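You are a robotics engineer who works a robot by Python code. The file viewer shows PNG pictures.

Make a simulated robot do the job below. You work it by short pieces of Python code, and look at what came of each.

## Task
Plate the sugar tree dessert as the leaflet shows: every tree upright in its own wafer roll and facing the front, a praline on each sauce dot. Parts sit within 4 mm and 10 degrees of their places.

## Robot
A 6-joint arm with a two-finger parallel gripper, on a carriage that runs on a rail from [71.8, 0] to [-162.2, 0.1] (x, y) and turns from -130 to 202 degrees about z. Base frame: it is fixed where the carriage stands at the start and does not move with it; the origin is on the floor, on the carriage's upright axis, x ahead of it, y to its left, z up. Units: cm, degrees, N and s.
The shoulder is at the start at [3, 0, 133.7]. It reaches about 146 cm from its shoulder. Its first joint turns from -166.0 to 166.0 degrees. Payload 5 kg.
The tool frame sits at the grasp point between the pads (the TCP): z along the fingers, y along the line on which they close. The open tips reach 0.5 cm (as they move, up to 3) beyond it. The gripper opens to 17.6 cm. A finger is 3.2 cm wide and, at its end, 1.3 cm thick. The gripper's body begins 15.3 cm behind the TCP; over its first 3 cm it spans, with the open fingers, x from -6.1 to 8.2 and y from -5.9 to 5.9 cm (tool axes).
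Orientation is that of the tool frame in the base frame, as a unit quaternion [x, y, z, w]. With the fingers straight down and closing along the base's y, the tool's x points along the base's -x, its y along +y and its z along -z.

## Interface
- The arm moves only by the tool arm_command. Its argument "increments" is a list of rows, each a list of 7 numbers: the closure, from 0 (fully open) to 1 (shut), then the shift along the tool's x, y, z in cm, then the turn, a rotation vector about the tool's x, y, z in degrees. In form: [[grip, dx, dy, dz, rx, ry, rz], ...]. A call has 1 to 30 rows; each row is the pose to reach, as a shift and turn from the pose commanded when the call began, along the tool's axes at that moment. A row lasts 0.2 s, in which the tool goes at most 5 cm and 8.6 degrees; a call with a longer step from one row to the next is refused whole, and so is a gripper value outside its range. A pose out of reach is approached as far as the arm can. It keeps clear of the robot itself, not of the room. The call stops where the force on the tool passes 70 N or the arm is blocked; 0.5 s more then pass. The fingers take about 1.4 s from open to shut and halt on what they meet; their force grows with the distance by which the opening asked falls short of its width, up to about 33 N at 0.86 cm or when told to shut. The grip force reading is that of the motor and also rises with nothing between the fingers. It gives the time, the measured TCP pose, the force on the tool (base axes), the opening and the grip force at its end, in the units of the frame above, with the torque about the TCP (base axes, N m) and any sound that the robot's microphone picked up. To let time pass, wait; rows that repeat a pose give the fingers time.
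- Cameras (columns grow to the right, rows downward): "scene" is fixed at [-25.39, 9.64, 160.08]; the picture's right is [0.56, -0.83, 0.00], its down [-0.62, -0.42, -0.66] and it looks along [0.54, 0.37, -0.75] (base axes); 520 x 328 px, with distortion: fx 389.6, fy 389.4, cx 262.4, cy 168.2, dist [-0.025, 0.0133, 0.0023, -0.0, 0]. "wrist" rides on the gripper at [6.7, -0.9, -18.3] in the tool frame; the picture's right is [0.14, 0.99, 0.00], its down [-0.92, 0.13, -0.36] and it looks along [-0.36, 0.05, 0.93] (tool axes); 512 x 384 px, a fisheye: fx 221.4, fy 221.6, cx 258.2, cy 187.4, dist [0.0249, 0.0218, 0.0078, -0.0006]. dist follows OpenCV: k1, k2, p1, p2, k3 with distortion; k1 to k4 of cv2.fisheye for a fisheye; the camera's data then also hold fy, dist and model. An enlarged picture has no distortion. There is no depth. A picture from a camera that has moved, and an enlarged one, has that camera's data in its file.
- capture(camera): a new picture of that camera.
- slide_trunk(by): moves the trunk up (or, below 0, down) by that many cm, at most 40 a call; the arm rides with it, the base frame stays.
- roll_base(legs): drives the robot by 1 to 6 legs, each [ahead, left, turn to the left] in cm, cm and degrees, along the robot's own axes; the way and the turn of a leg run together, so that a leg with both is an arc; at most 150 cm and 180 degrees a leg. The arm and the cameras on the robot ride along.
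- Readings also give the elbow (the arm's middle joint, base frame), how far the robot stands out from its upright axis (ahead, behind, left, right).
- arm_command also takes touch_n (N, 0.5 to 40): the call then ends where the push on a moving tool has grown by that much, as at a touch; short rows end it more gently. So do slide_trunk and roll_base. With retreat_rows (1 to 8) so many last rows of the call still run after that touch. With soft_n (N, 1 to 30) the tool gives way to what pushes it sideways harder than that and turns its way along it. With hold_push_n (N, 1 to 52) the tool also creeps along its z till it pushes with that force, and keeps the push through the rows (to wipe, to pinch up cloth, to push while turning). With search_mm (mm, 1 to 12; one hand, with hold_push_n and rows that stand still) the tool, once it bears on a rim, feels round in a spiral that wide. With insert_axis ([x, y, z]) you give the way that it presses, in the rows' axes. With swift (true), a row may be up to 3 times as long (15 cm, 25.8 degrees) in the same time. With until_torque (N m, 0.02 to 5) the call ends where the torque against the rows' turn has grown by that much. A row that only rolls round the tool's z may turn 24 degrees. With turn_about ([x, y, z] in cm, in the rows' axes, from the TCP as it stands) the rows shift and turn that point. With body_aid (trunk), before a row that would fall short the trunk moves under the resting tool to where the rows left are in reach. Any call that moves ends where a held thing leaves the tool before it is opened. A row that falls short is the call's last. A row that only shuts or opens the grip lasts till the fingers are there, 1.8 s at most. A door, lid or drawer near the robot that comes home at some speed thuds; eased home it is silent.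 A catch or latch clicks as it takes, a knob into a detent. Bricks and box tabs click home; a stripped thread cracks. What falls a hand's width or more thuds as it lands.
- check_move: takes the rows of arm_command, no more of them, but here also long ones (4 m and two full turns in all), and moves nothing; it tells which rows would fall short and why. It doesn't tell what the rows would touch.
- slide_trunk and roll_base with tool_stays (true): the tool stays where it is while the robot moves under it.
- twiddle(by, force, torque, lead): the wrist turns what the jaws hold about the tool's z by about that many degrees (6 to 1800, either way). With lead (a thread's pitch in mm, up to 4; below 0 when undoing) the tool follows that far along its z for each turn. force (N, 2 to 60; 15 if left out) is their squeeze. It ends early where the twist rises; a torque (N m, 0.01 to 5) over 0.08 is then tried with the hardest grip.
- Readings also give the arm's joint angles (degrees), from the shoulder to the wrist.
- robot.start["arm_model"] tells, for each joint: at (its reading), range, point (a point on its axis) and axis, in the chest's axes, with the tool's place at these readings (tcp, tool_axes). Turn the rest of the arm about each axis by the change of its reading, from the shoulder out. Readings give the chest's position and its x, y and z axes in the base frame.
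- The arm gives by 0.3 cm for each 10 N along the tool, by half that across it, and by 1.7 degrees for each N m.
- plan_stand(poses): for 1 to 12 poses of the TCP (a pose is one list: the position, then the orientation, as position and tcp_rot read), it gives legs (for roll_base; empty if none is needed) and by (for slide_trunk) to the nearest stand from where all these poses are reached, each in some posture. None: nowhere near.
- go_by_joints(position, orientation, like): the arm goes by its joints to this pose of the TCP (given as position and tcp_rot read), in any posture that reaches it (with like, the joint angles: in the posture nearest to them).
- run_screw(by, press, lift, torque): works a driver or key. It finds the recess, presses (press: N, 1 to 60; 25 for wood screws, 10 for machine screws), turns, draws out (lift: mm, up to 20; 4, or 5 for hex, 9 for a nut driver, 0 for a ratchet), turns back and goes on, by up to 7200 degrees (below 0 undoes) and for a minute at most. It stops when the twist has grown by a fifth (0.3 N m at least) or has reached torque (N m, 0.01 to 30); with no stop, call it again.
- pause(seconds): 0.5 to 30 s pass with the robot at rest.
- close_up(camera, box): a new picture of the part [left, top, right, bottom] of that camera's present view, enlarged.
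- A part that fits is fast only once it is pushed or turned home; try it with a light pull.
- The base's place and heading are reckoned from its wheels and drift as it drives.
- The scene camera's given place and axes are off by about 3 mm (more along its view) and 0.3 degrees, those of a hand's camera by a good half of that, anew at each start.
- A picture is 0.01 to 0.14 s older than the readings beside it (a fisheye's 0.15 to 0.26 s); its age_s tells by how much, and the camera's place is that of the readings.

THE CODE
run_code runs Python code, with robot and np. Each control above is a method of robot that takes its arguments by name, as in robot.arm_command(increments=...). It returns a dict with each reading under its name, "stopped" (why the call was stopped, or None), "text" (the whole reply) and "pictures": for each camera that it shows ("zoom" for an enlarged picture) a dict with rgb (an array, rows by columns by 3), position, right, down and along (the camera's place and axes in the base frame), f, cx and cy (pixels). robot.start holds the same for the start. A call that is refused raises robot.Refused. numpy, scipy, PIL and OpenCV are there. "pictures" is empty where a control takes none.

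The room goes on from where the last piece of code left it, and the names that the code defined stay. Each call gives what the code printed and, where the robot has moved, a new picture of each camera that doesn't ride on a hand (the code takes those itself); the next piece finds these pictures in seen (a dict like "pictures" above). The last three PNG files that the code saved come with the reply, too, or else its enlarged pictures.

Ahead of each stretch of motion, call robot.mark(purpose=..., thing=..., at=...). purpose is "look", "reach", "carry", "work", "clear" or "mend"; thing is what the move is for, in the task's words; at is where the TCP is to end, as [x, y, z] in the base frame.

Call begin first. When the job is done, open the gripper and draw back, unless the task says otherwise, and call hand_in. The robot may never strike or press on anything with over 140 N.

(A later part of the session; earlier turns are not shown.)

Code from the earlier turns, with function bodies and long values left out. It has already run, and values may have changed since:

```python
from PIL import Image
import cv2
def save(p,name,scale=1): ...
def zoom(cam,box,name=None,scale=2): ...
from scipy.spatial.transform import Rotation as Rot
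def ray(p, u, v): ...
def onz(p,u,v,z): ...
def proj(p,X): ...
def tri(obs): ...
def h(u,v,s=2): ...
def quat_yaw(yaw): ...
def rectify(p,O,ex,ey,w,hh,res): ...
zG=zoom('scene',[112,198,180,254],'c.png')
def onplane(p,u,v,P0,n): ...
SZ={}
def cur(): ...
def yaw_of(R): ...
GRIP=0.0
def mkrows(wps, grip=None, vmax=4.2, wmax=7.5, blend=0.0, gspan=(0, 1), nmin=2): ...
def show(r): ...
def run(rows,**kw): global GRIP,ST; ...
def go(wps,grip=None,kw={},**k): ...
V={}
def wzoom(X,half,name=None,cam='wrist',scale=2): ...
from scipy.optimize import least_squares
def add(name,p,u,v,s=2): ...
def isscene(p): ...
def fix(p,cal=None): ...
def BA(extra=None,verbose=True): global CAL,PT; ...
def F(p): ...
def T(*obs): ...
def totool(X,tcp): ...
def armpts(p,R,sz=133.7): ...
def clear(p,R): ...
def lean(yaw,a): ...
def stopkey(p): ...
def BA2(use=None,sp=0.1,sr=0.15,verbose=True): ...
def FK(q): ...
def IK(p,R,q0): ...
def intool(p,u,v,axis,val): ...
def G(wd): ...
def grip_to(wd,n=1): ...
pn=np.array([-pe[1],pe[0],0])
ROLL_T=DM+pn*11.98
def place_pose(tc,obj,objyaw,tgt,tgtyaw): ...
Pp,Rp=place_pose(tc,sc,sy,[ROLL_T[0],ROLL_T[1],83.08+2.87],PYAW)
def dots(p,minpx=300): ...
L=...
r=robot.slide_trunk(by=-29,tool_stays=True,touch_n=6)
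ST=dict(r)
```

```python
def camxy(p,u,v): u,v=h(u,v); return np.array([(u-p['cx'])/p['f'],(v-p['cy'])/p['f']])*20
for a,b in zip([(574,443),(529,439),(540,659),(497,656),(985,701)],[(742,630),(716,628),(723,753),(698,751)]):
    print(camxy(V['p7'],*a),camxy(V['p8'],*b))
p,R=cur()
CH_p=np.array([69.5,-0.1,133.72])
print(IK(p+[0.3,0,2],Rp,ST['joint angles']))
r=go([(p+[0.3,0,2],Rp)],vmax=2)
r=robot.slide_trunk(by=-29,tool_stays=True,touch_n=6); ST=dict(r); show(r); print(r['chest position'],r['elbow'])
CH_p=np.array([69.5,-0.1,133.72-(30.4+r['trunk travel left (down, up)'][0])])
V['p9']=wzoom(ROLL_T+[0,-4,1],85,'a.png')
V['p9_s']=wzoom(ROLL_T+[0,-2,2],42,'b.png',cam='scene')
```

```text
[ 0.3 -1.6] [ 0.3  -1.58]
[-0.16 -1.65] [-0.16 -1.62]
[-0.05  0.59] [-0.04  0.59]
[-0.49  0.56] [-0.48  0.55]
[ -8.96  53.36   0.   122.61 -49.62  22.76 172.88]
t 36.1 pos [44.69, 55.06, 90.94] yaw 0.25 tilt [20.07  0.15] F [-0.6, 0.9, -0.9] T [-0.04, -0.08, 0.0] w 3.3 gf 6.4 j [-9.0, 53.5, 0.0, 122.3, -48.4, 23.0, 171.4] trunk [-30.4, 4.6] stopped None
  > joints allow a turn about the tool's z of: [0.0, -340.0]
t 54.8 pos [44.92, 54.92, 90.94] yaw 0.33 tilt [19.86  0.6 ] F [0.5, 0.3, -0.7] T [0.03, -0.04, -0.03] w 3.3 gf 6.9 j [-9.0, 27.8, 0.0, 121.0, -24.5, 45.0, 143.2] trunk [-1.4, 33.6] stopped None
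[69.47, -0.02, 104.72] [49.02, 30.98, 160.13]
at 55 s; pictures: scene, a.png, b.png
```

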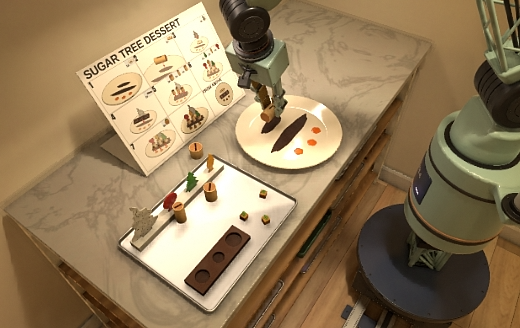

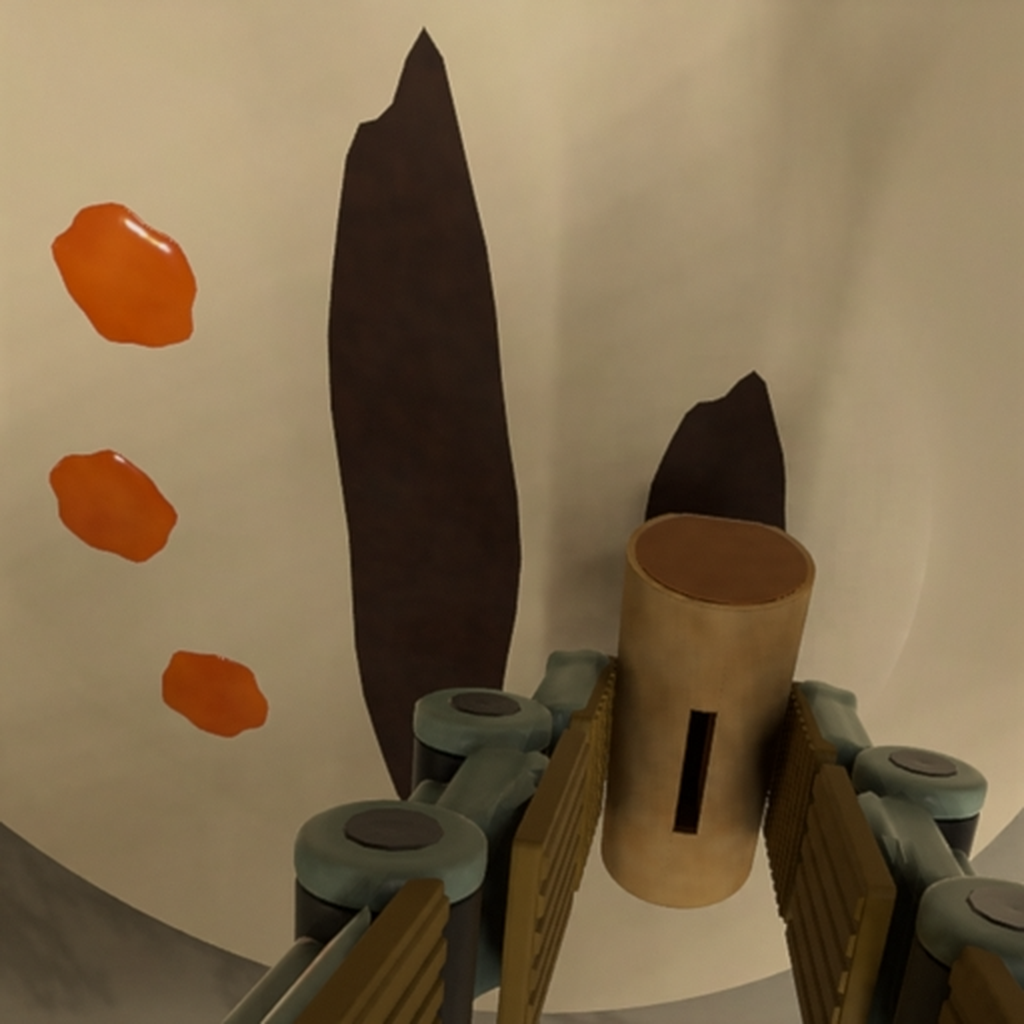

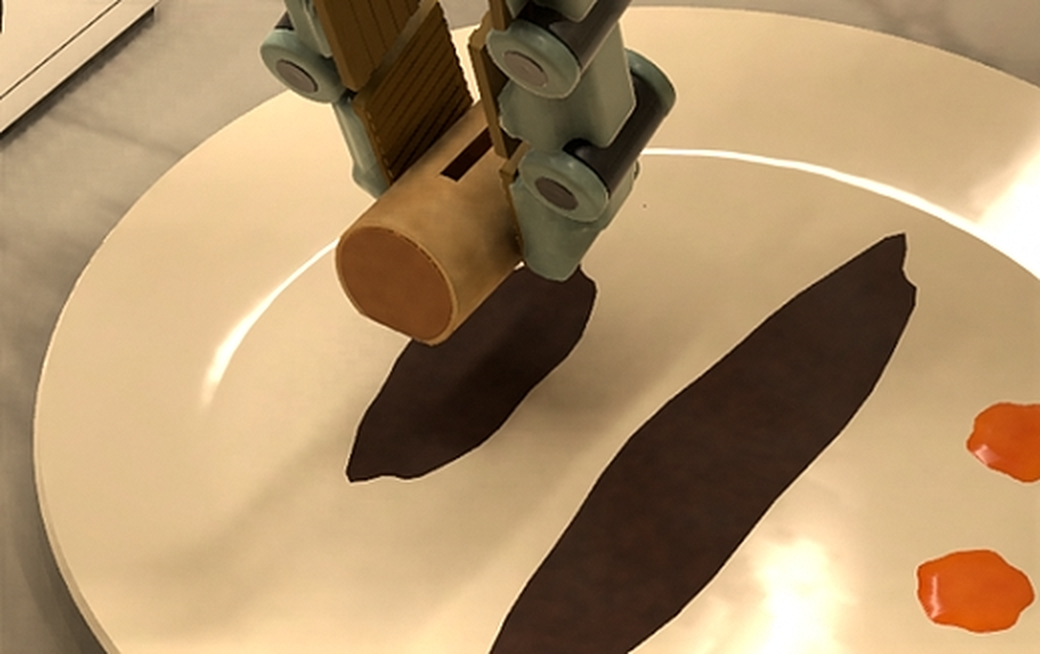

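```python
for k,q in dots(V['p9']).items(): add(k,V['p9'],*q,s=1)
add('ShortL',V['p9'],754,371); add('LongL',V['p9'],424,28)
c_,P_=BA2(verbose=True); CAL=c_.copy(); PT=dict(P_)
DM=(PT['d0']+PT['d2'])/2; ROLL_T=DM+pn*11.98; BAR_T=DM+pn*5.62; print(ROLL_T,BAR_T)
def locate(obs,sp=0.15,sr=0.2,verbose=True):
    # obs: (world point, picture, u, v) of one stop -> correction e (shift, turn about the camera)
    def res(e):
        out=[]
        for X,p,u,v in obs:
            q=corr(p,e); dist=(X-q['position'])@q['along']
            out+=list((proj(q,X)[0]-[u,v])/q['f']*dist/0.015)
        return np.r_[out,e[:3]/sp,e[3:]/sr]
    s=least_squares(res,np.zeros(6),loss='soft_l1')
    if verbose: print('locate',s.x,'res mm',np.linalg.norm(res(s.x)[:-6].reshape(-1,2),axis=1)*0.15)
    return s.x
def corr(p,e):
    q=fix(p); Rr=Rot.from_rotvec(e[3:],degrees=True); q['position']=q['position']+e[:3]
    for k in ('right','down','along'): q[k]=Rr.apply(q[k])
    return q
def lm(p,named={},usedots=True):
    o=[(PT[k],p,*h(*q)) for k,q in named.items()]
    if usedots: o+=[(PT[k],p,*q) for k,q in dots(p).items()]
    return o
e=locate(lm(V['p9'],dict(ShortL=(754,371),LongL=(424,28))))
w=corr(V['p9'],e)
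A,ea=tri([(w,*h(717,713)),(F(V['p9_s']),*h(441,174))]); B,eb=tri([(w,*h(690,711)),(F(V['p9_s']),*h(459,180))]); print(A,ea,B,eb)
zs=(A[2]+B[2])/2
S=np.array([onz(w,*h(*q),zs) for q in [(717,713),(690,711),(698,834),(673,832)]])
print(S.mean(0),np.degrees(np.arctan2(*(S[2]+S[3]-S[0]-S[1])[[1,0]])),np.linalg.norm(S[0]-S[2]))
tc9=V['p9']['tcp']
for a,b in [((921,762),(295,76)),((484,703),(555,191))]:
    print(totool(tri([(w,*h(*a)),(F(V['p9_s']),*h(*b))])[0]-e[:3],tc9))
```

```text
CAL [ 0.16 -0.28 -0.01 -0.12 -0.06 -0.08 -0.19  0.12 -0.2   0.06 -0.13 -0.4 ] rms mm 0.1003619394413669 cost 26.90077258355513
  stop [ 48.91  59.53 122.44] [ 0.02 -0.11 -0.06 -0.05  0.02 -0.04]
  stop [ 16.46  56.04 121.37] [ 0.02  0.11 -0.05 -0.04 -0.21  0.01]
  stop [  8.78  60.76 119.08] [ 0.05 -0.09  0.07 -0.05  0.02  0.15]
  stop [ 21.97  45.9  126.19] [ 0.02  0.02  0.11  0.08  0.08 -0.03]
  stop [ 31.96  54.11 103.82] [ 0.01 -0.03  0.03 -0.03 -0.02 -0.01]
  stop [ 32.39  53.64 105.89] [-0.12  0.11 -0.1   0.11 -0.05 -0.05]
LongL [35.48 48.76 83.2 ] [0.1  0.16 0.11 0.09]
LongR [55.09 49.06 83.17] [0.11 0.17 0.15]
ShortL [40.28 55.19 83.21] [0.03 0.21 0.07 0.01 0.13]
ShortR [50.06 55.33 83.19] [0.2  0.04 0.23]
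bBR [11.02 43.1  83.77] [0.09 0.09]
bFR [11.06 37.96 83.84] [0. 0.]
d0 [40.39 42.92 83.21] [0.05 0.08 0.17 0.03 0.33]
d1 [45.39 41.61 83.2 ] [0.18 0.24 0.05 0.01 0.14]
d2 [50.36 43.08 83.19] [0.17 0.13 0.1  0.01 0.34]
gtip [-2.82 58.04 94.78] [0.16 0.11 0.11 0.04]
leafBL [10.69 70.84 82.62] [0.11 0.1  0.13]
rBL [-5.68 59.   84.19] [0.16 0.09 0.18]
rFL [-5.65 56.06 84.26] [0.32 0.32 0.21 0.09]
rFR [24.29 56.04 84.17] [0.23 0.24]
s0 [-1.82 72.92 85.08] [0.06 0.03 0.08 0.03]
s1 [-1.46 72.64 85.08] [0.02 0.05 0.04 0.02]
s2 [ 0.11 75.2  85.06] [0.07 0.02 0.04 0.05]
s3 [ 0.47 74.9  85.07] [0.05 0.09 0.17 0.06]
[45.21 54.98 83.2 ] [45.3  48.62 83.2 ]
locate [-0.17  0.11 -0.15  0.1  -0.2  -0.04] res mm [0.06 0.11 0.25 0.1  0.3 ]
[43.76 55.14 89.99] [0.016, 0.016] [43.77 54.67 90.04] [0.021, 0.021]
[45.21 54.94 90.01] 1.1477230024218386 2.93655638586441
[ 1.65  3.19 -2.14]
[ 1.57 -3.55 -1.98]
at 55 s; pictures: none, as the robot has not moved
```

```python
def descend(dxy,dz,Rt=None,over=0.3,slow=0.4,step=0.08,touch=2.5,fast=0.5,grip=None,**kw):
    # go down by dz (expected contact); sideways correction dxy and turn are done in the first part
    p0,R0=cur(); Rt=R0 if Rt is None else Rt
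    rv=(R0.inv()*Rt).as_rotvec(degrees=True)
    n1=max(1,int(np.ceil((dz-slow)/fast))) if dz>slow else 0
    zs=list(np.linspace(0,dz-slow,n1+1)[1:])+list(np.arange(max(dz-slow,0)+step,dz+over+1e-6,step))
    rows=[]
    for k,z in enumerate(zs):
        f=min(1,(k+1)/max(1,n1*0.6))
        rows.append([GRIP if grip is None else GRIP+(grip-GRIP)*f]+[float(x) for x in R0.inv().apply([dxy[0]*f,dxy[1]*f,-z])]+[float(x) for x in rv*f])
    return run(rows,touch_n=touch,**kw)
p,R=cur()
r=descend([0,0.04],3.93,Rt=Rot.from_euler('z',-0.3,degrees=True)*R)
V['p10']=wzoom(ROLL_T+[0,-4,1],90,'a.png')
V['p10_s']=wzoom(ROLL_T+[0,-2,2],42,'b.png',cam='scene')
```

```text
t 58.1 pos [44.82, 54.88, 87.15] yaw -0.26 tilt [19.97  0.39] F [-0.1, 0.1, 0.1] T [-0.02, 0.02, -0.01] w 3.3 gf 6.9 j [-8.9, 30.9, 0.0, 121.9, -26.1, 41.5, 146.0] trunk [-1.4, 33.6] stopped stopped in row 14: the force on the tool changed by as much as was asked; the commanded pose now lies on the row's line, as far along as the tool got
  > joints allow a turn about the tool's z of: [20.0, -320.0]
  > stopped in row 14: the force on the tool changed by as much as was asked; the commanded pose now lies on the row's line, as far along as the tool got
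at 58 s; pictures: scene, a.png, b.png
```

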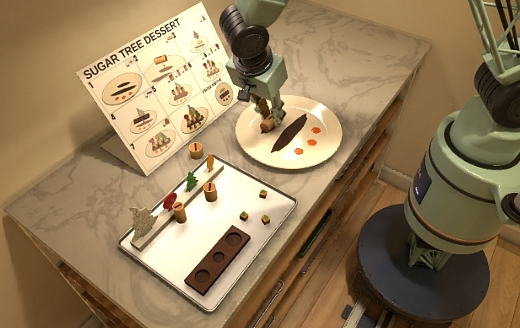

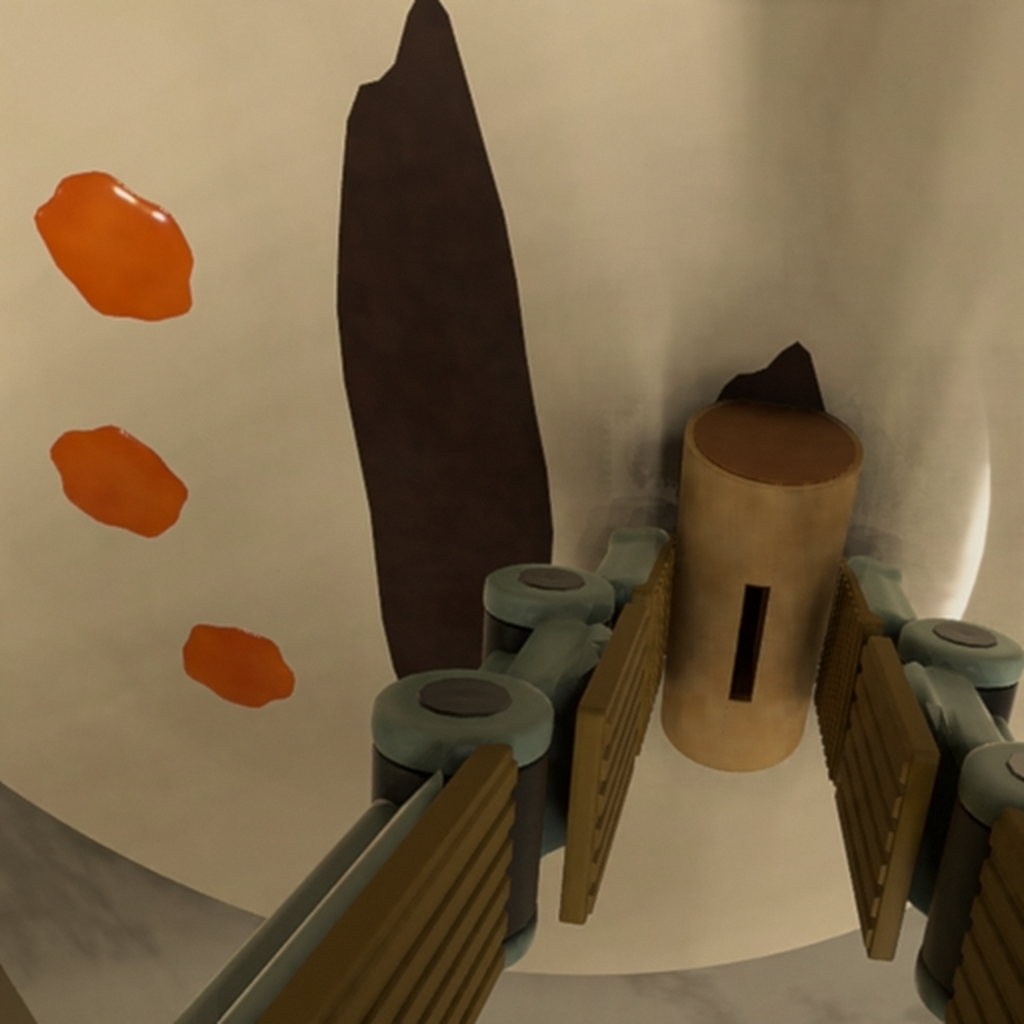

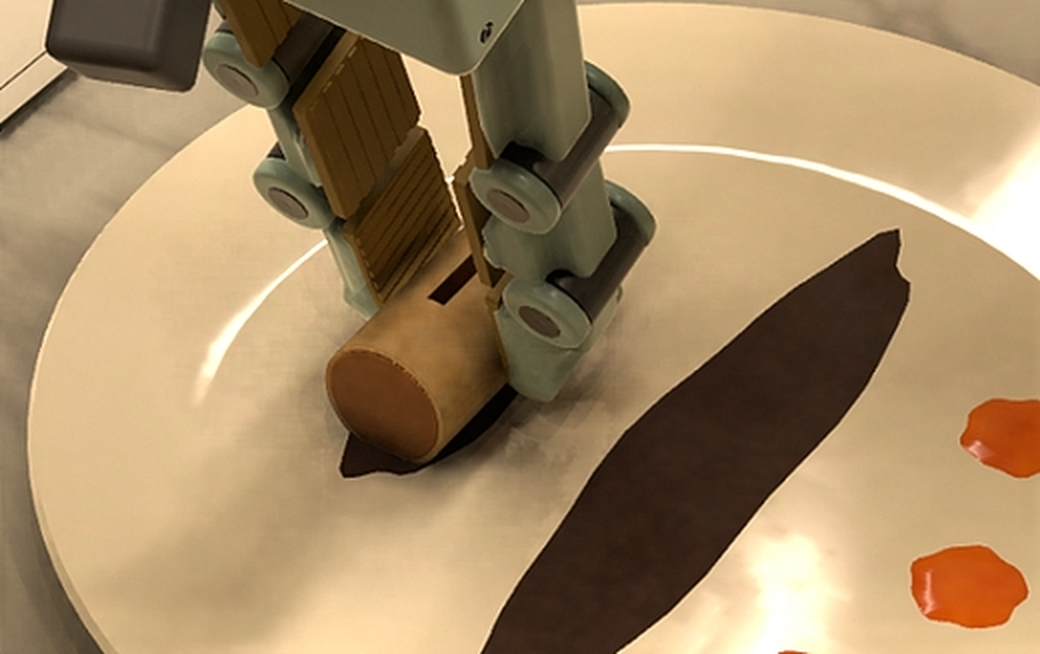

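```python
e=locate(lm(V['p10'],dict(ShortL=(797,342))))
w=corr(V['p10'],e)
A,ea=tri([(w,*h(770,587)),(F(V['p10_s']),*h(427,296))]); B,eb=tri([(w,*h(745,586)),(F(V['p10_s']),*h(444,305))]); print(A,ea,B,eb)
zs=(A[2]+B[2])/2
S=np.array([onz(w,*h(*q),zs) for q in [(770,587),(745,586),(752,702),(728,700)]])
print(S.mean(0),np.degrees(np.arctan2(*(S[2]+S[3]-S[0]-S[1])[[1,0]])),np.linalg.norm(S[0]-S[2]))
def overlay(p,name,pts=[],lines=[],scale=2,cam=None):
    im=np.array(Image.fromarray(p['rgb']).resize((p['rgb'].shape[1]*scale,p['rgb'].shape[0]*scale),Image.LANCZOS)); c=cam or F(p)
    for L in lines:
        uv=(proj(c,L)+0.5)*scale-0.5; cv2.polylines(im,[np.round(uv*16).astype(np.int32)],False,(0,255,255),1,cv2.LINE_AA,4)
    for X in pts:
        uv=(proj(c,X)[0]+0.5)*scale-0.5; cv2.circle(im,tuple(np.round(uv*16).astype(int)),40,(255,0,255),1,cv2.LINE_AA,4)
    Image.fromarray(im).save(name)
q=wzoom(ROLL_T+[-2.5,0,1.5],22,'a.png',cam='scene')
```

```text
locate [ 0.04  0.   -0.05  0.09  0.01 -0.03] res mm [0.04 0.07 0.06]
[43.7  55.25 86.22] [0.016, 0.016] [43.77 54.8  86.15] [0.013, 0.013]
[45.2  55.04 86.19] 0.4636017697964793 2.953032512480361
at 58 s; pictures: a.png
```

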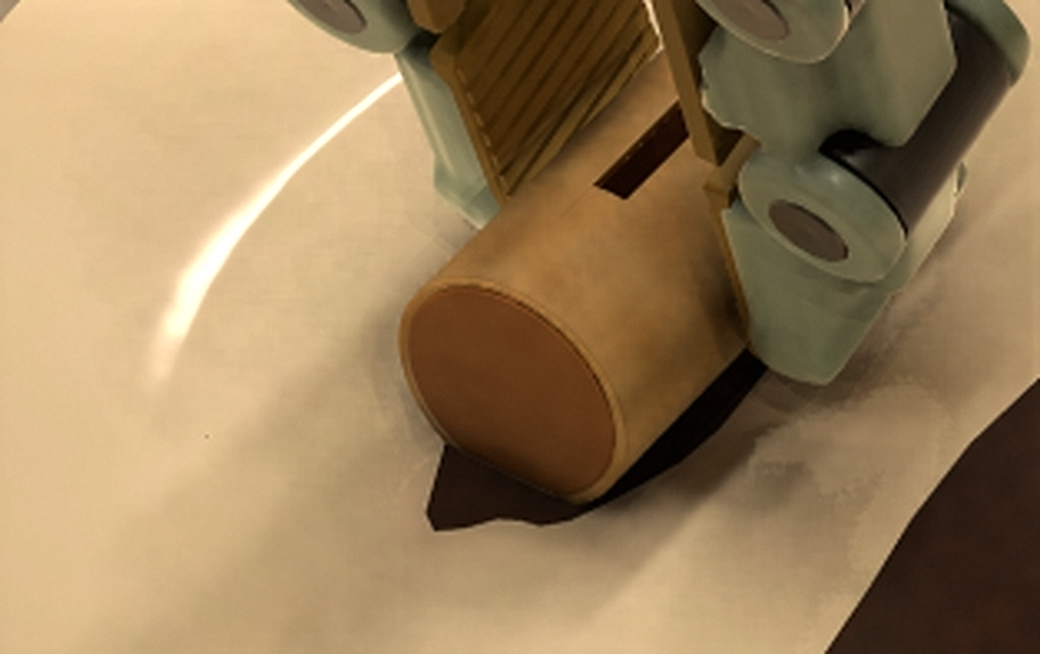

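```python
def armpts(p,R,sz=104.7):
    W=np.array(p)-33.3*R.as_matrix()[:,2]; S=np.array([68.2,2.65,sz])
    v=W-S; hd=np.hypot(v[0],v[1]); e=np.array([v[0],v[1],0])/hd; D=np.linalg.norm(v)
    a=np.arccos(np.clip((47.3**2+D*D-65.1**2)/(2*47.3*D),-1,1))
    el=np.arctan2(-v[2],hd)+a+np.radians(5.4)
    return W,W+47*(-e*np.cos(el)+np.array([0,0,np.sin(el)])),D
RACK_Y=lambda x: 57.53+0*x
Image.fromarray(rectify(F(zG),np.array([-7,57.6,83.]),np.array([1.,0,0]),np.array([0,0,1.]),11,13,0.0125)).save('c.png')
for q in [(488,456),(596,349),(474,446)]: print(onz(F(zG),*h(*q),84.22))
p,R=cur()
wps=[(p+[0,0,4.5],R),([30,56.5,98],lean(0,10)),([3,57.55,100],quat_yaw(0)),([-1.6,57.55,99],quat_yaw(0))]
print([clear(w_[0],w_[1]) for w_ in wps])
robot.mark(purpose='clear',thing='lying wafer roll',at=[float(x) for x in wps[0][0]])
r=grip_to(4.4)
robot.mark(purpose='reach',thing='grey sugar tree',at=[-1.6,57.55,91.3])
r=go(wps,grip=G(2.6),gspan=(0.35,0.8),blend=3)
V['g1']=wzoom([-1.6,57.55,88],70,'a.png')
SZ['roll_placed']=wzoom(ROLL_T+[0,0,1.5],28,'b.png',cam='scene')
```

```text
[-3.11 57.39 84.22]
[-0.21 57.42 84.22]
[-3.11 57.78 84.22]
[(np.float64(17.4), np.float64(65.3)), (np.float64(12.1), np.float64(74.3)), (np.float64(10.2), np.float64(89.9)), (np.float64(10.5), np.float64(93.0))]
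t 58.7 pos [44.83, 55.0, 87.15] yaw -0.26 tilt [19.97  0.39] F [-0.1, -0.1, -0.1] T [-0.01, -0.03, -0.05] w 4.35 gf 0.0 j [-9.0, 30.9, 0.0, 121.9, -26.1, 41.6, 146.1] trunk [-1.4, 33.6] stopped None
  > mean force: [-0.13, 0.18, 0.21]
  > joints allow a turn about the tool's z of: [20.0, -320.0]
t 62.2 pos [-1.57, 57.3, 99.05] yaw -0.11 tilt [0.46 0.11] F [-0.2, -1.1, 0.4] T [0.04, 0.0, 0.01] w 2.57 gf 0.0 j [-27.2, 40.3, 0.0, 79.0, -0.4, 61.0, 142.2] trunk [-1.4, 33.6] stopped None
  > joints allow a turn about the tool's z of: [30.0, -310.0]
at 62 s; pictures: scene, c.png, a.png, b.png
```

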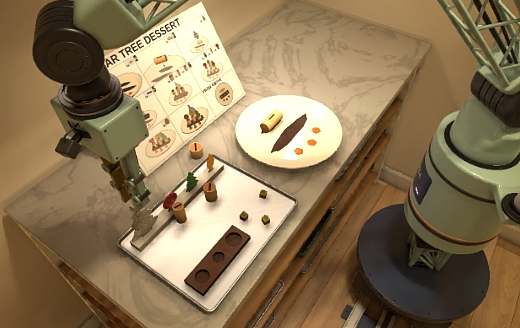

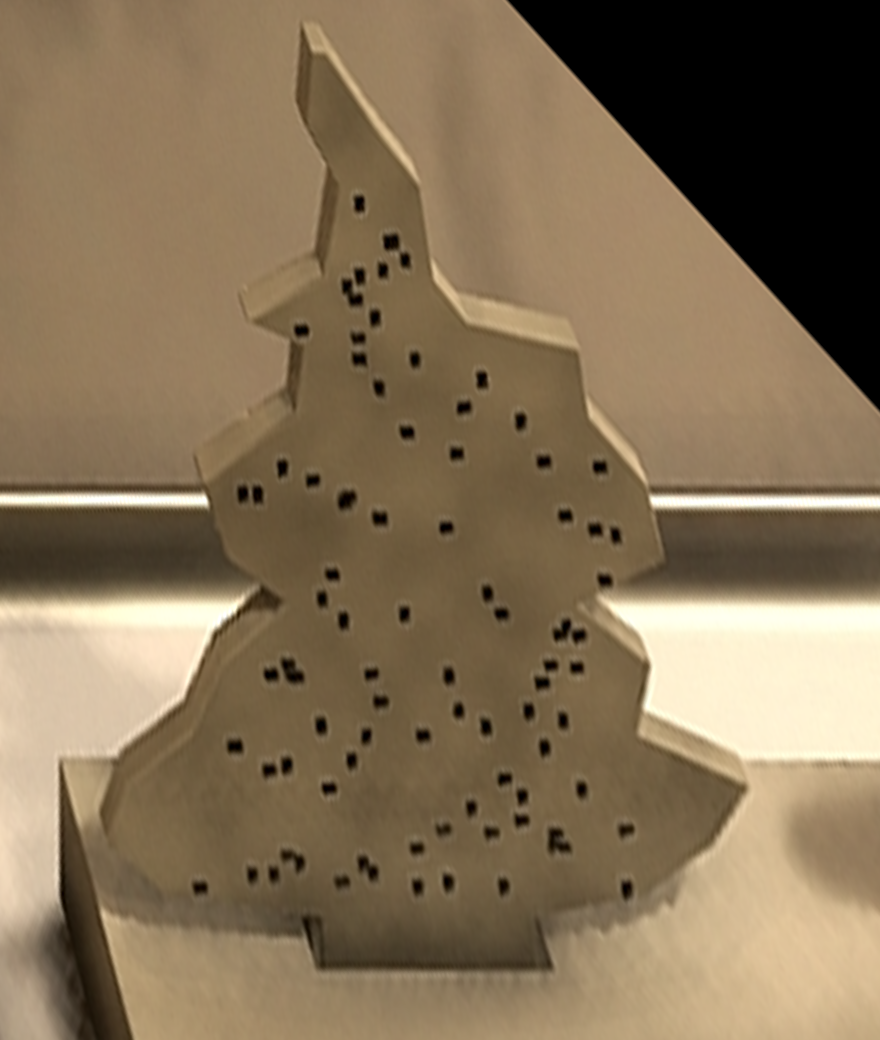

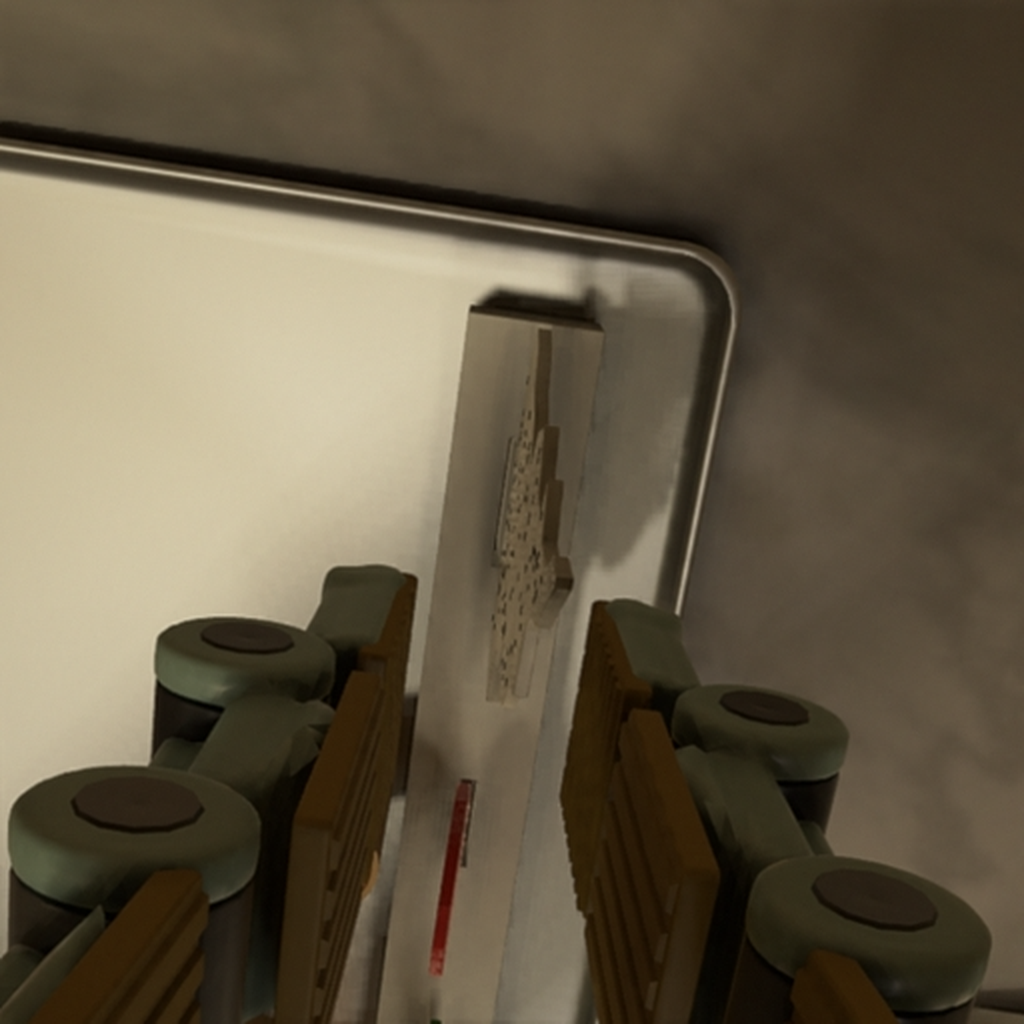

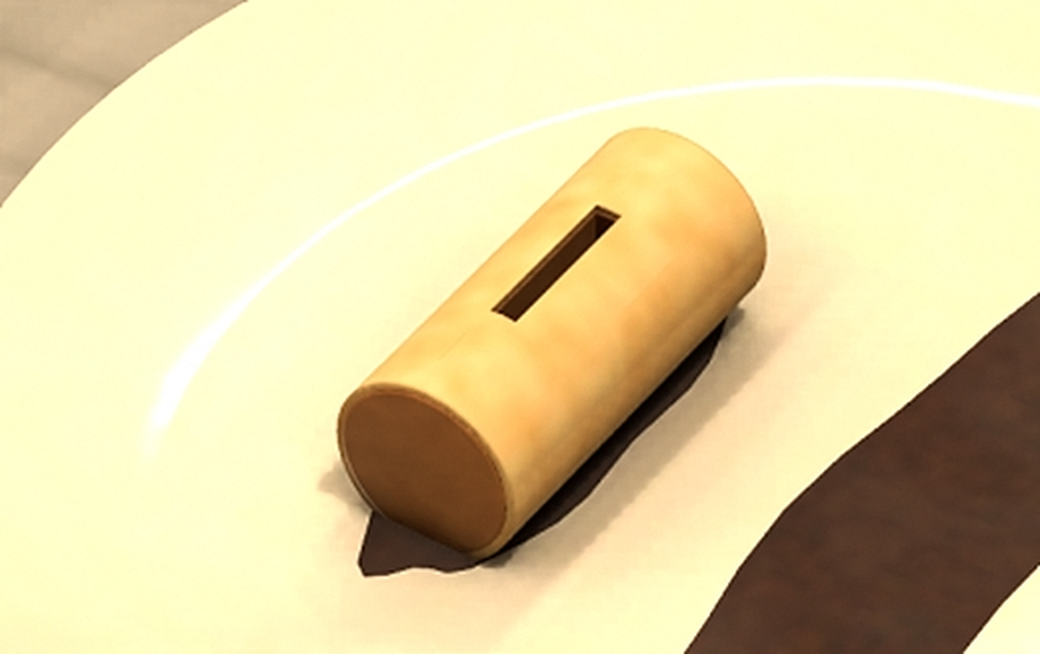

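```python
V['g1b']=wzoom([-1.6,57.55,88.5],42,'a.png')
w=F(V['g1']); tc=w['tcp']
for q in [(471,307),(604,328),(511,437),(494,565),(463,779),(476,781)]: print(onz(w,*h(*q),84.22))
for q in [(417,578),(593,603)]: print(intool(V['g1'],*q,2,2.9))
for q in [(247,636),(764,708),(137,803),(875,899)]: print(intool(V['g1'],*q,0,1.6))
SL=np.array([onz(F(SZ['roll_placed']),*h(*q),86.12) for q in [(491,311),(516,323),(597,205),(622,216)]]); print(SL,SL.mean(0))
V['g1_s']=wzoom([-1.6,57.55,91],45,'b.png',cam='scene')
```

```text
[-5.94 56.22 84.22]
[-5.91 59.14 84.22]
[-3.32 57.47 84.22]
[-0.38 57.5  84.22]
[ 5.   57.49 84.22]
[ 5.01 57.81 84.22]
[ 1.45 -1.29  2.9 ]
[1.44 1.33 2.9 ]
[ 1.6  -3.11 -1.48]
[ 1.6   3.12 -1.55]
[ 1.6  -3.23 -6.6 ]
[ 1.6   3.25 -6.6 ]
[[43.69 55.19 86.12]
 [43.68 54.72 86.12]
 [46.67 55.21 86.12]
 [46.68 54.74 86.12]] [45.18 54.96 86.12]
at 62 s; pictures: a.png, b.png
```

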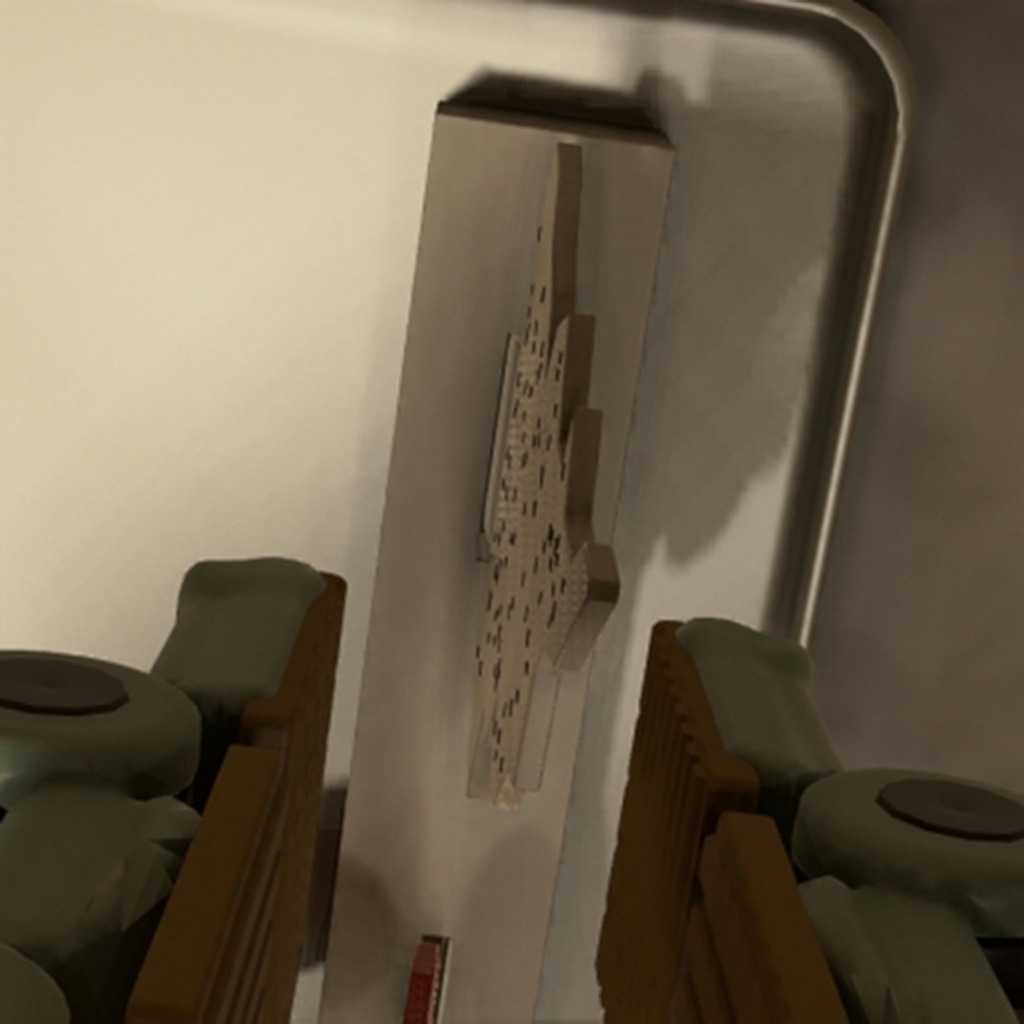

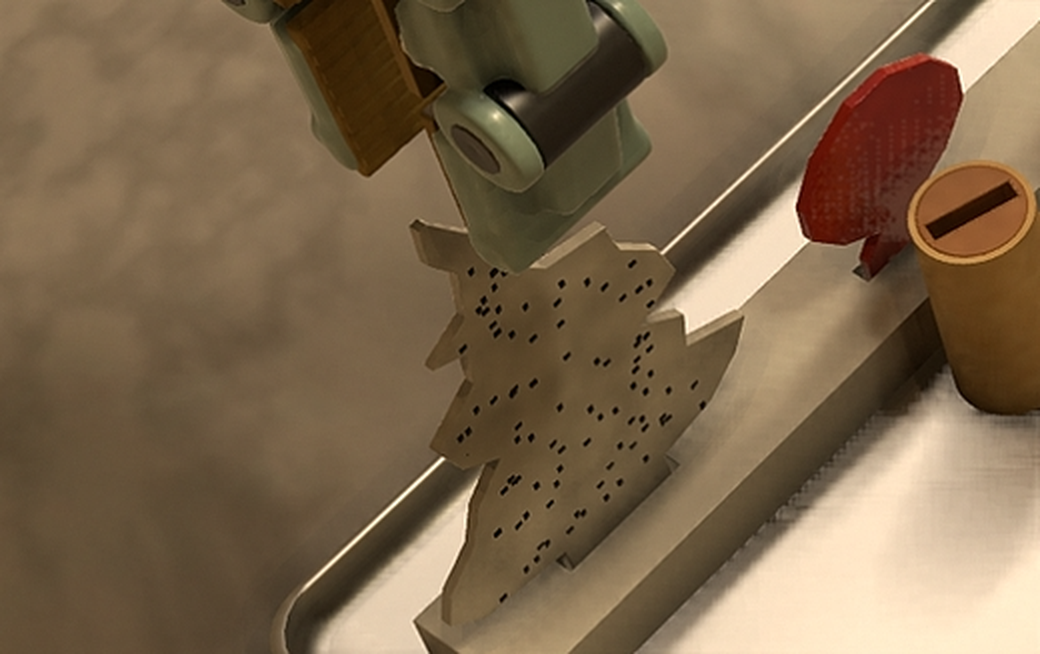

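```python
r=go([([-1.83,57.68,96.8],0),([-1.83,57.68,91.4],0)],grip=G(2.0),gspan=(0.4,1),vmax=2.2,blend=1)
V['g2']=wzoom([-1.6,57.55,87],62,'a.png')
```

```text
t 63.7 pos [-1.8, 57.68, 91.24] yaw 0.11 tilt [-0.34 -0.  ] F [-0.7, 0.0, -0.3] T [-0.02, 0.02, -0.03] w 1.98 gf 0.1 j [-26.9, 43.8, 0.0, 82.1, 0.2, 53.9, 141.6] trunk [-1.4, 33.6] stopped None
  > joints allow a turn about the tool's z of: [30.0, -310.0]
at 64 s; pictures: scene, a.png
```

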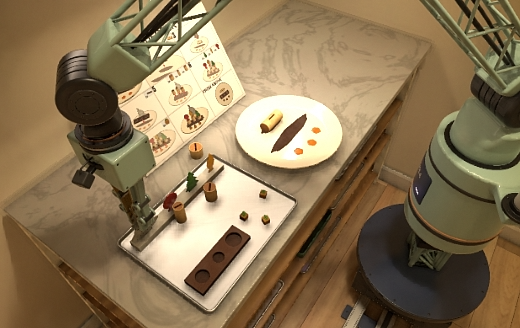

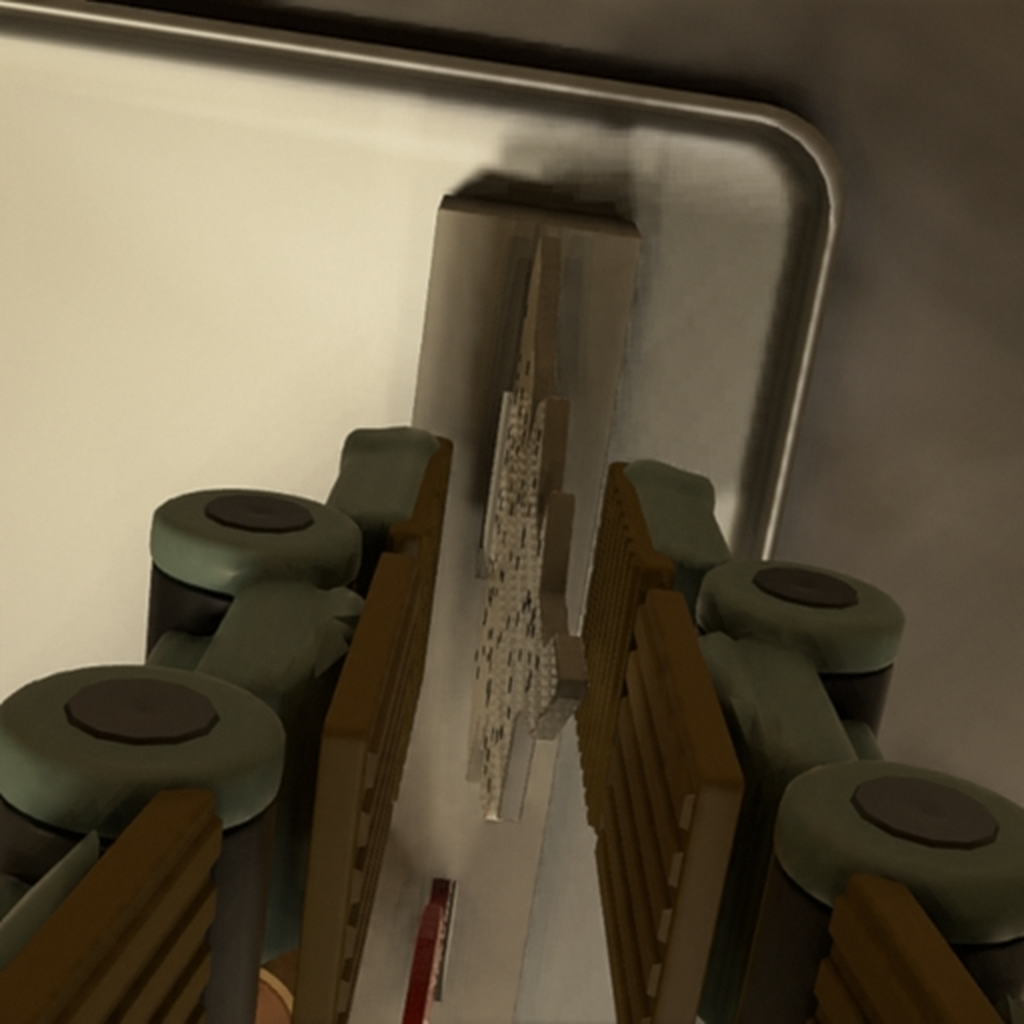

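```python
w=F(V['g2']); tc=w['tcp']
for q in [(439,208),(641,236),(503,391),(477,578),(433,879),(458,881)]:
    X=onz(w,*h(*q),84.22); print(X,totool(X,tc))
for q in [(453,442),(610,464)]: print(intool(V['g2'],*q,2,2.85))
```

```text
[-5.59 56.02 84.22] [ 3.75 -1.65  7.04]
[-5.61 58.97 84.22] [3.77 1.3  7.04]
[-3.07 57.3  84.22] [ 1.23 -0.38  7.03]
[-0.08 57.3  84.22] [-1.76 -0.38  7.01]
[ 5.29 57.27 84.22] [-7.13 -0.42  6.98]
[ 5.27 57.69 84.22] [-7.11 -0.    6.98]
[ 1.44 -0.99  2.85]
[1.44 1.02 2.85]
at 64 s; pictures: none, as the robot has not moved
```

```python
def nudge(d,wd=None,n=2,rv=None,**kw):
    p0,R0=cur(); g=GRIP if wd is None else G(wd)
    rvt=np.zeros(3) if rv is None else R0.inv().apply(rv)
    rows=[[GRIP+(g-GRIP)*(k+1)/n]+[float(x) for x in R0.inv().apply(np.array(d,float)*(k+1)/n)]+[float(x) for x in rvt*(k+1)/n] for k in range(n)]
    return run(rows,**kw)
r=nudge([0.1,-0.18,0],wd=1.4)
V['g3']=wzoom([-1.6,57.55,87],62,'a.png')
```

```text
t 64.7 pos [-1.73, 57.36, 91.27] yaw 0.11 tilt [-0.34  0.11] F [0.7, -0.6, -0.2] T [-0.04, 0.02, -0.02] w 1.37 gf 0.0 j [-27.0, 43.6, 0.0, 82.5, 0.2, 53.6, 141.7] trunk [-1.4, 33.6] stopped None
  > joints allow a turn about the tool's z of: [30.0, -310.0]
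at 65 s; pictures: scene, a.png
```

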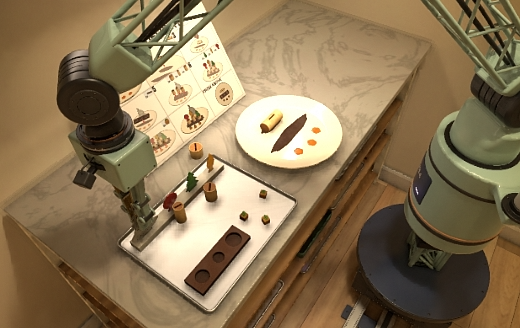

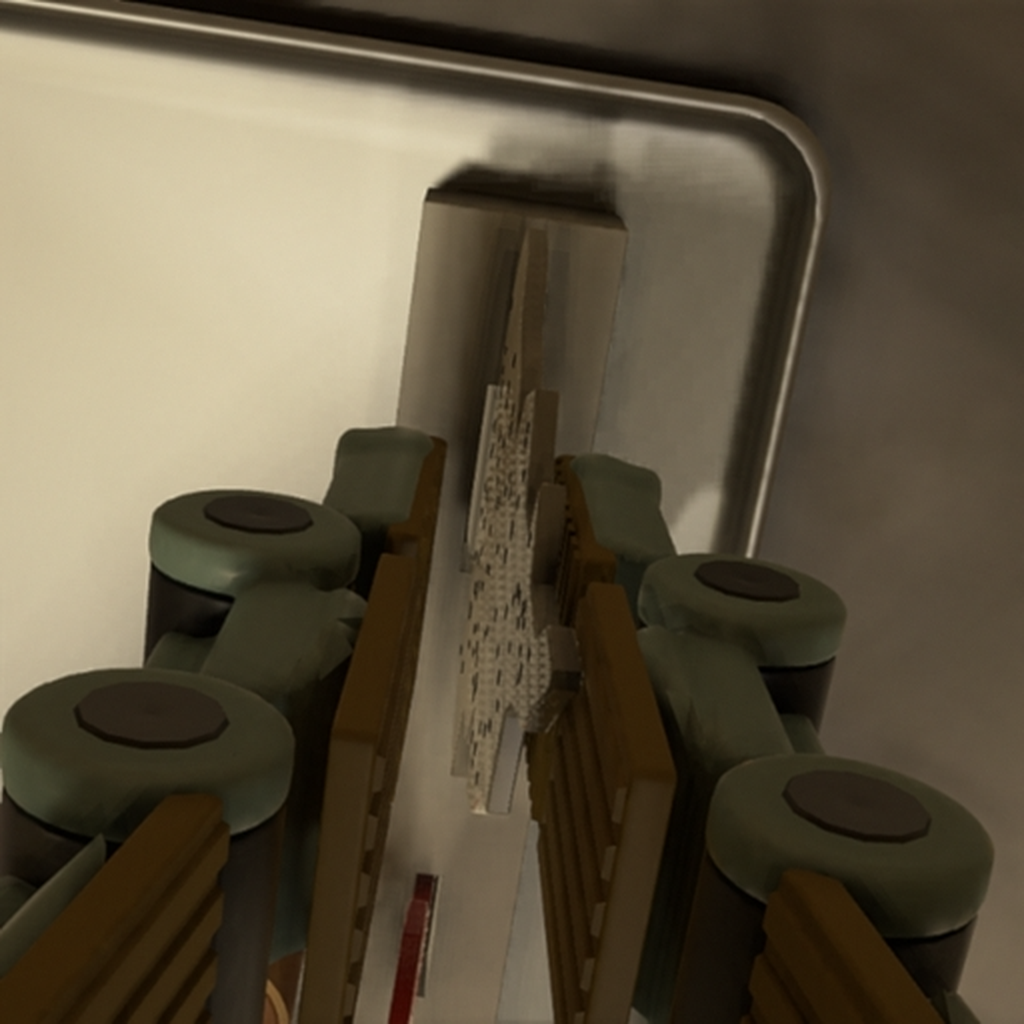

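```python
w=F(V['g3']); tc=w['tcp']
for q in [(426,201),(627,229),(487,385),(461,571),(416,874),(439,876)]:
    X=onz(w,*h(*q),84.22); print(X,totool(X,tc))
for q in [(447,442),(556,458)]: print(intool(V['g3'],*q,2,2.8))
```

```text
[-5.64 55.9  84.22] [ 3.87 -1.46  7.07]
[-5.66 58.82 84.22] [3.89 1.46 7.08]
[-3.12 57.14 84.22] [ 1.35 -0.23  7.06]
[-0.17 57.15 84.22] [-1.6  -0.23  7.04]
[ 5.2  57.12 84.22] [-6.97 -0.26  7.01]
[ 5.18 57.51 84.22] [-6.95  0.12  7.01]
[ 1.52 -0.73  2.8 ]
[1.5  0.66 2.8 ]
at 65 s; pictures: none, as the robot has not moved
```

```python
r=grip_to(0.07,2)
V['g4']=wzoom([-1.6,57.55,87],62,'a.png')
V['g4_s']=wzoom([-1.6,57.55,88],42,'b.png',cam='scene')
```

```text
t 65.7 pos [-1.73, 57.36, 91.27] yaw 0.11 tilt [-0.34 -0.  ] F [0.0, -0.1, -0.4] T [-0.03, 0.04, 0.0] w 0.26 gf 26.8 j [-27.0, 43.6, 0.0, 82.5, 0.2, 53.6, 141.7] trunk [-1.4, 33.6] stopped None
  > mean force: [0.26, -0.02, 0.24]
  > joints allow a turn about the tool's z of: [30.0, -310.0]
at 66 s; pictures: scene, a.png, b.png
```

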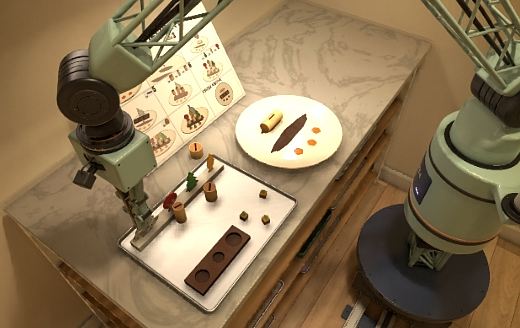

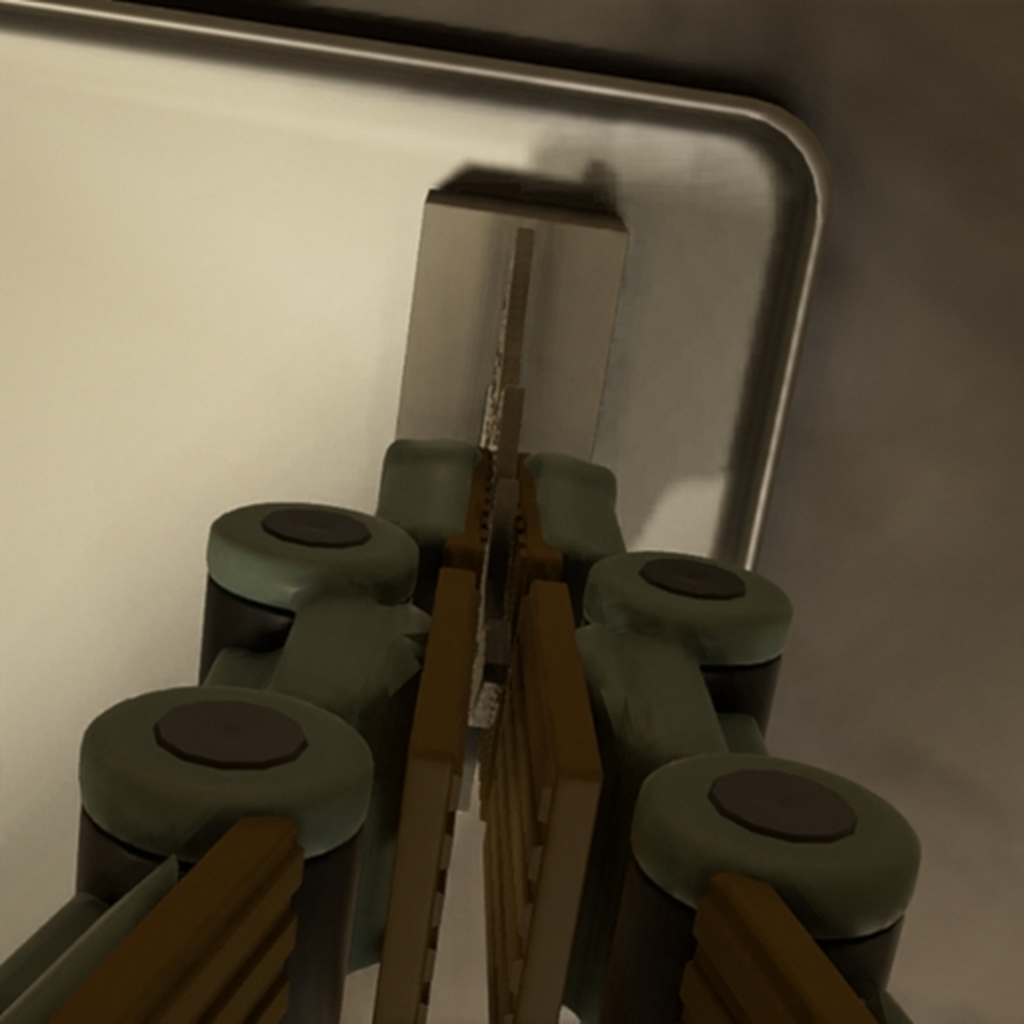

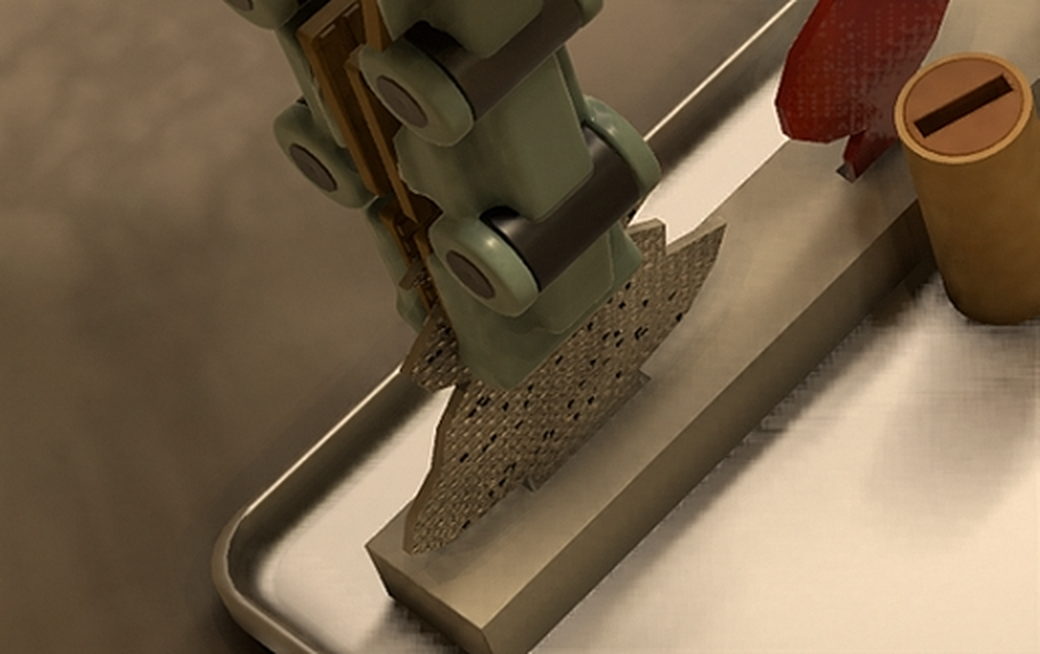

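```python
def setref(dp): ST['position']=list(np.array(ST['position'])+dp)
setref(np.array([-0.01,0.17,0]))
p,R=cur(); Ggrasp=(p.copy(),R)
Rt=Rot.from_euler('z',0.35,degrees=True)*R
tgt=np.array([45.06,54.97,96.0])
wps=[(p+[0,0,10.2],R),([34,55.5,101.4],Rt),(tgt+[0,0,3.5],Rt),(tgt,Rt)]
rows=[[GRIP]+[float(x) for x in R.inv().apply([0,0,z])]+[0,0,0] for z in (0.4,1.1)]
rr=mkrows(wps,blend=3,vmax=3.8)
rows+= [x for x in rr if np.linalg.norm(x[1:4])>1.6]
print(len(rows),robot.check_move(increments=rows)['text'])
robot.mark(purpose='carry',thing='grey sugar tree',at=[45.06,54.97,93.3])
r=run(rows)
V['g5']=wzoom([44,52,85],85,'a.png')
V['g5b']=wzoom([44,55,86.5],40,'b.png')
V['g5_s']=wzoom([45.2,55,87.5],30,'c.png',cam='scene')
```

```text
19 every row is in reach
t 70.0 pos [45.02, 55.03, 95.93] yaw 0.57 tilt [-0.57  0.11] F [0.0, -0.4, 0.5] T [0.04, 0.04, 0.0] w 0.26 gf 26.3 j [1.3, 19.3, 0.0, 124.6, 0.7, 35.8, 112.5] trunk [-1.4, 33.6] stopped None
  > joints allow a turn about the tool's z of: [60.0, -280.0]
at 70 s; pictures: scene, a.png, b.png, c.png
```

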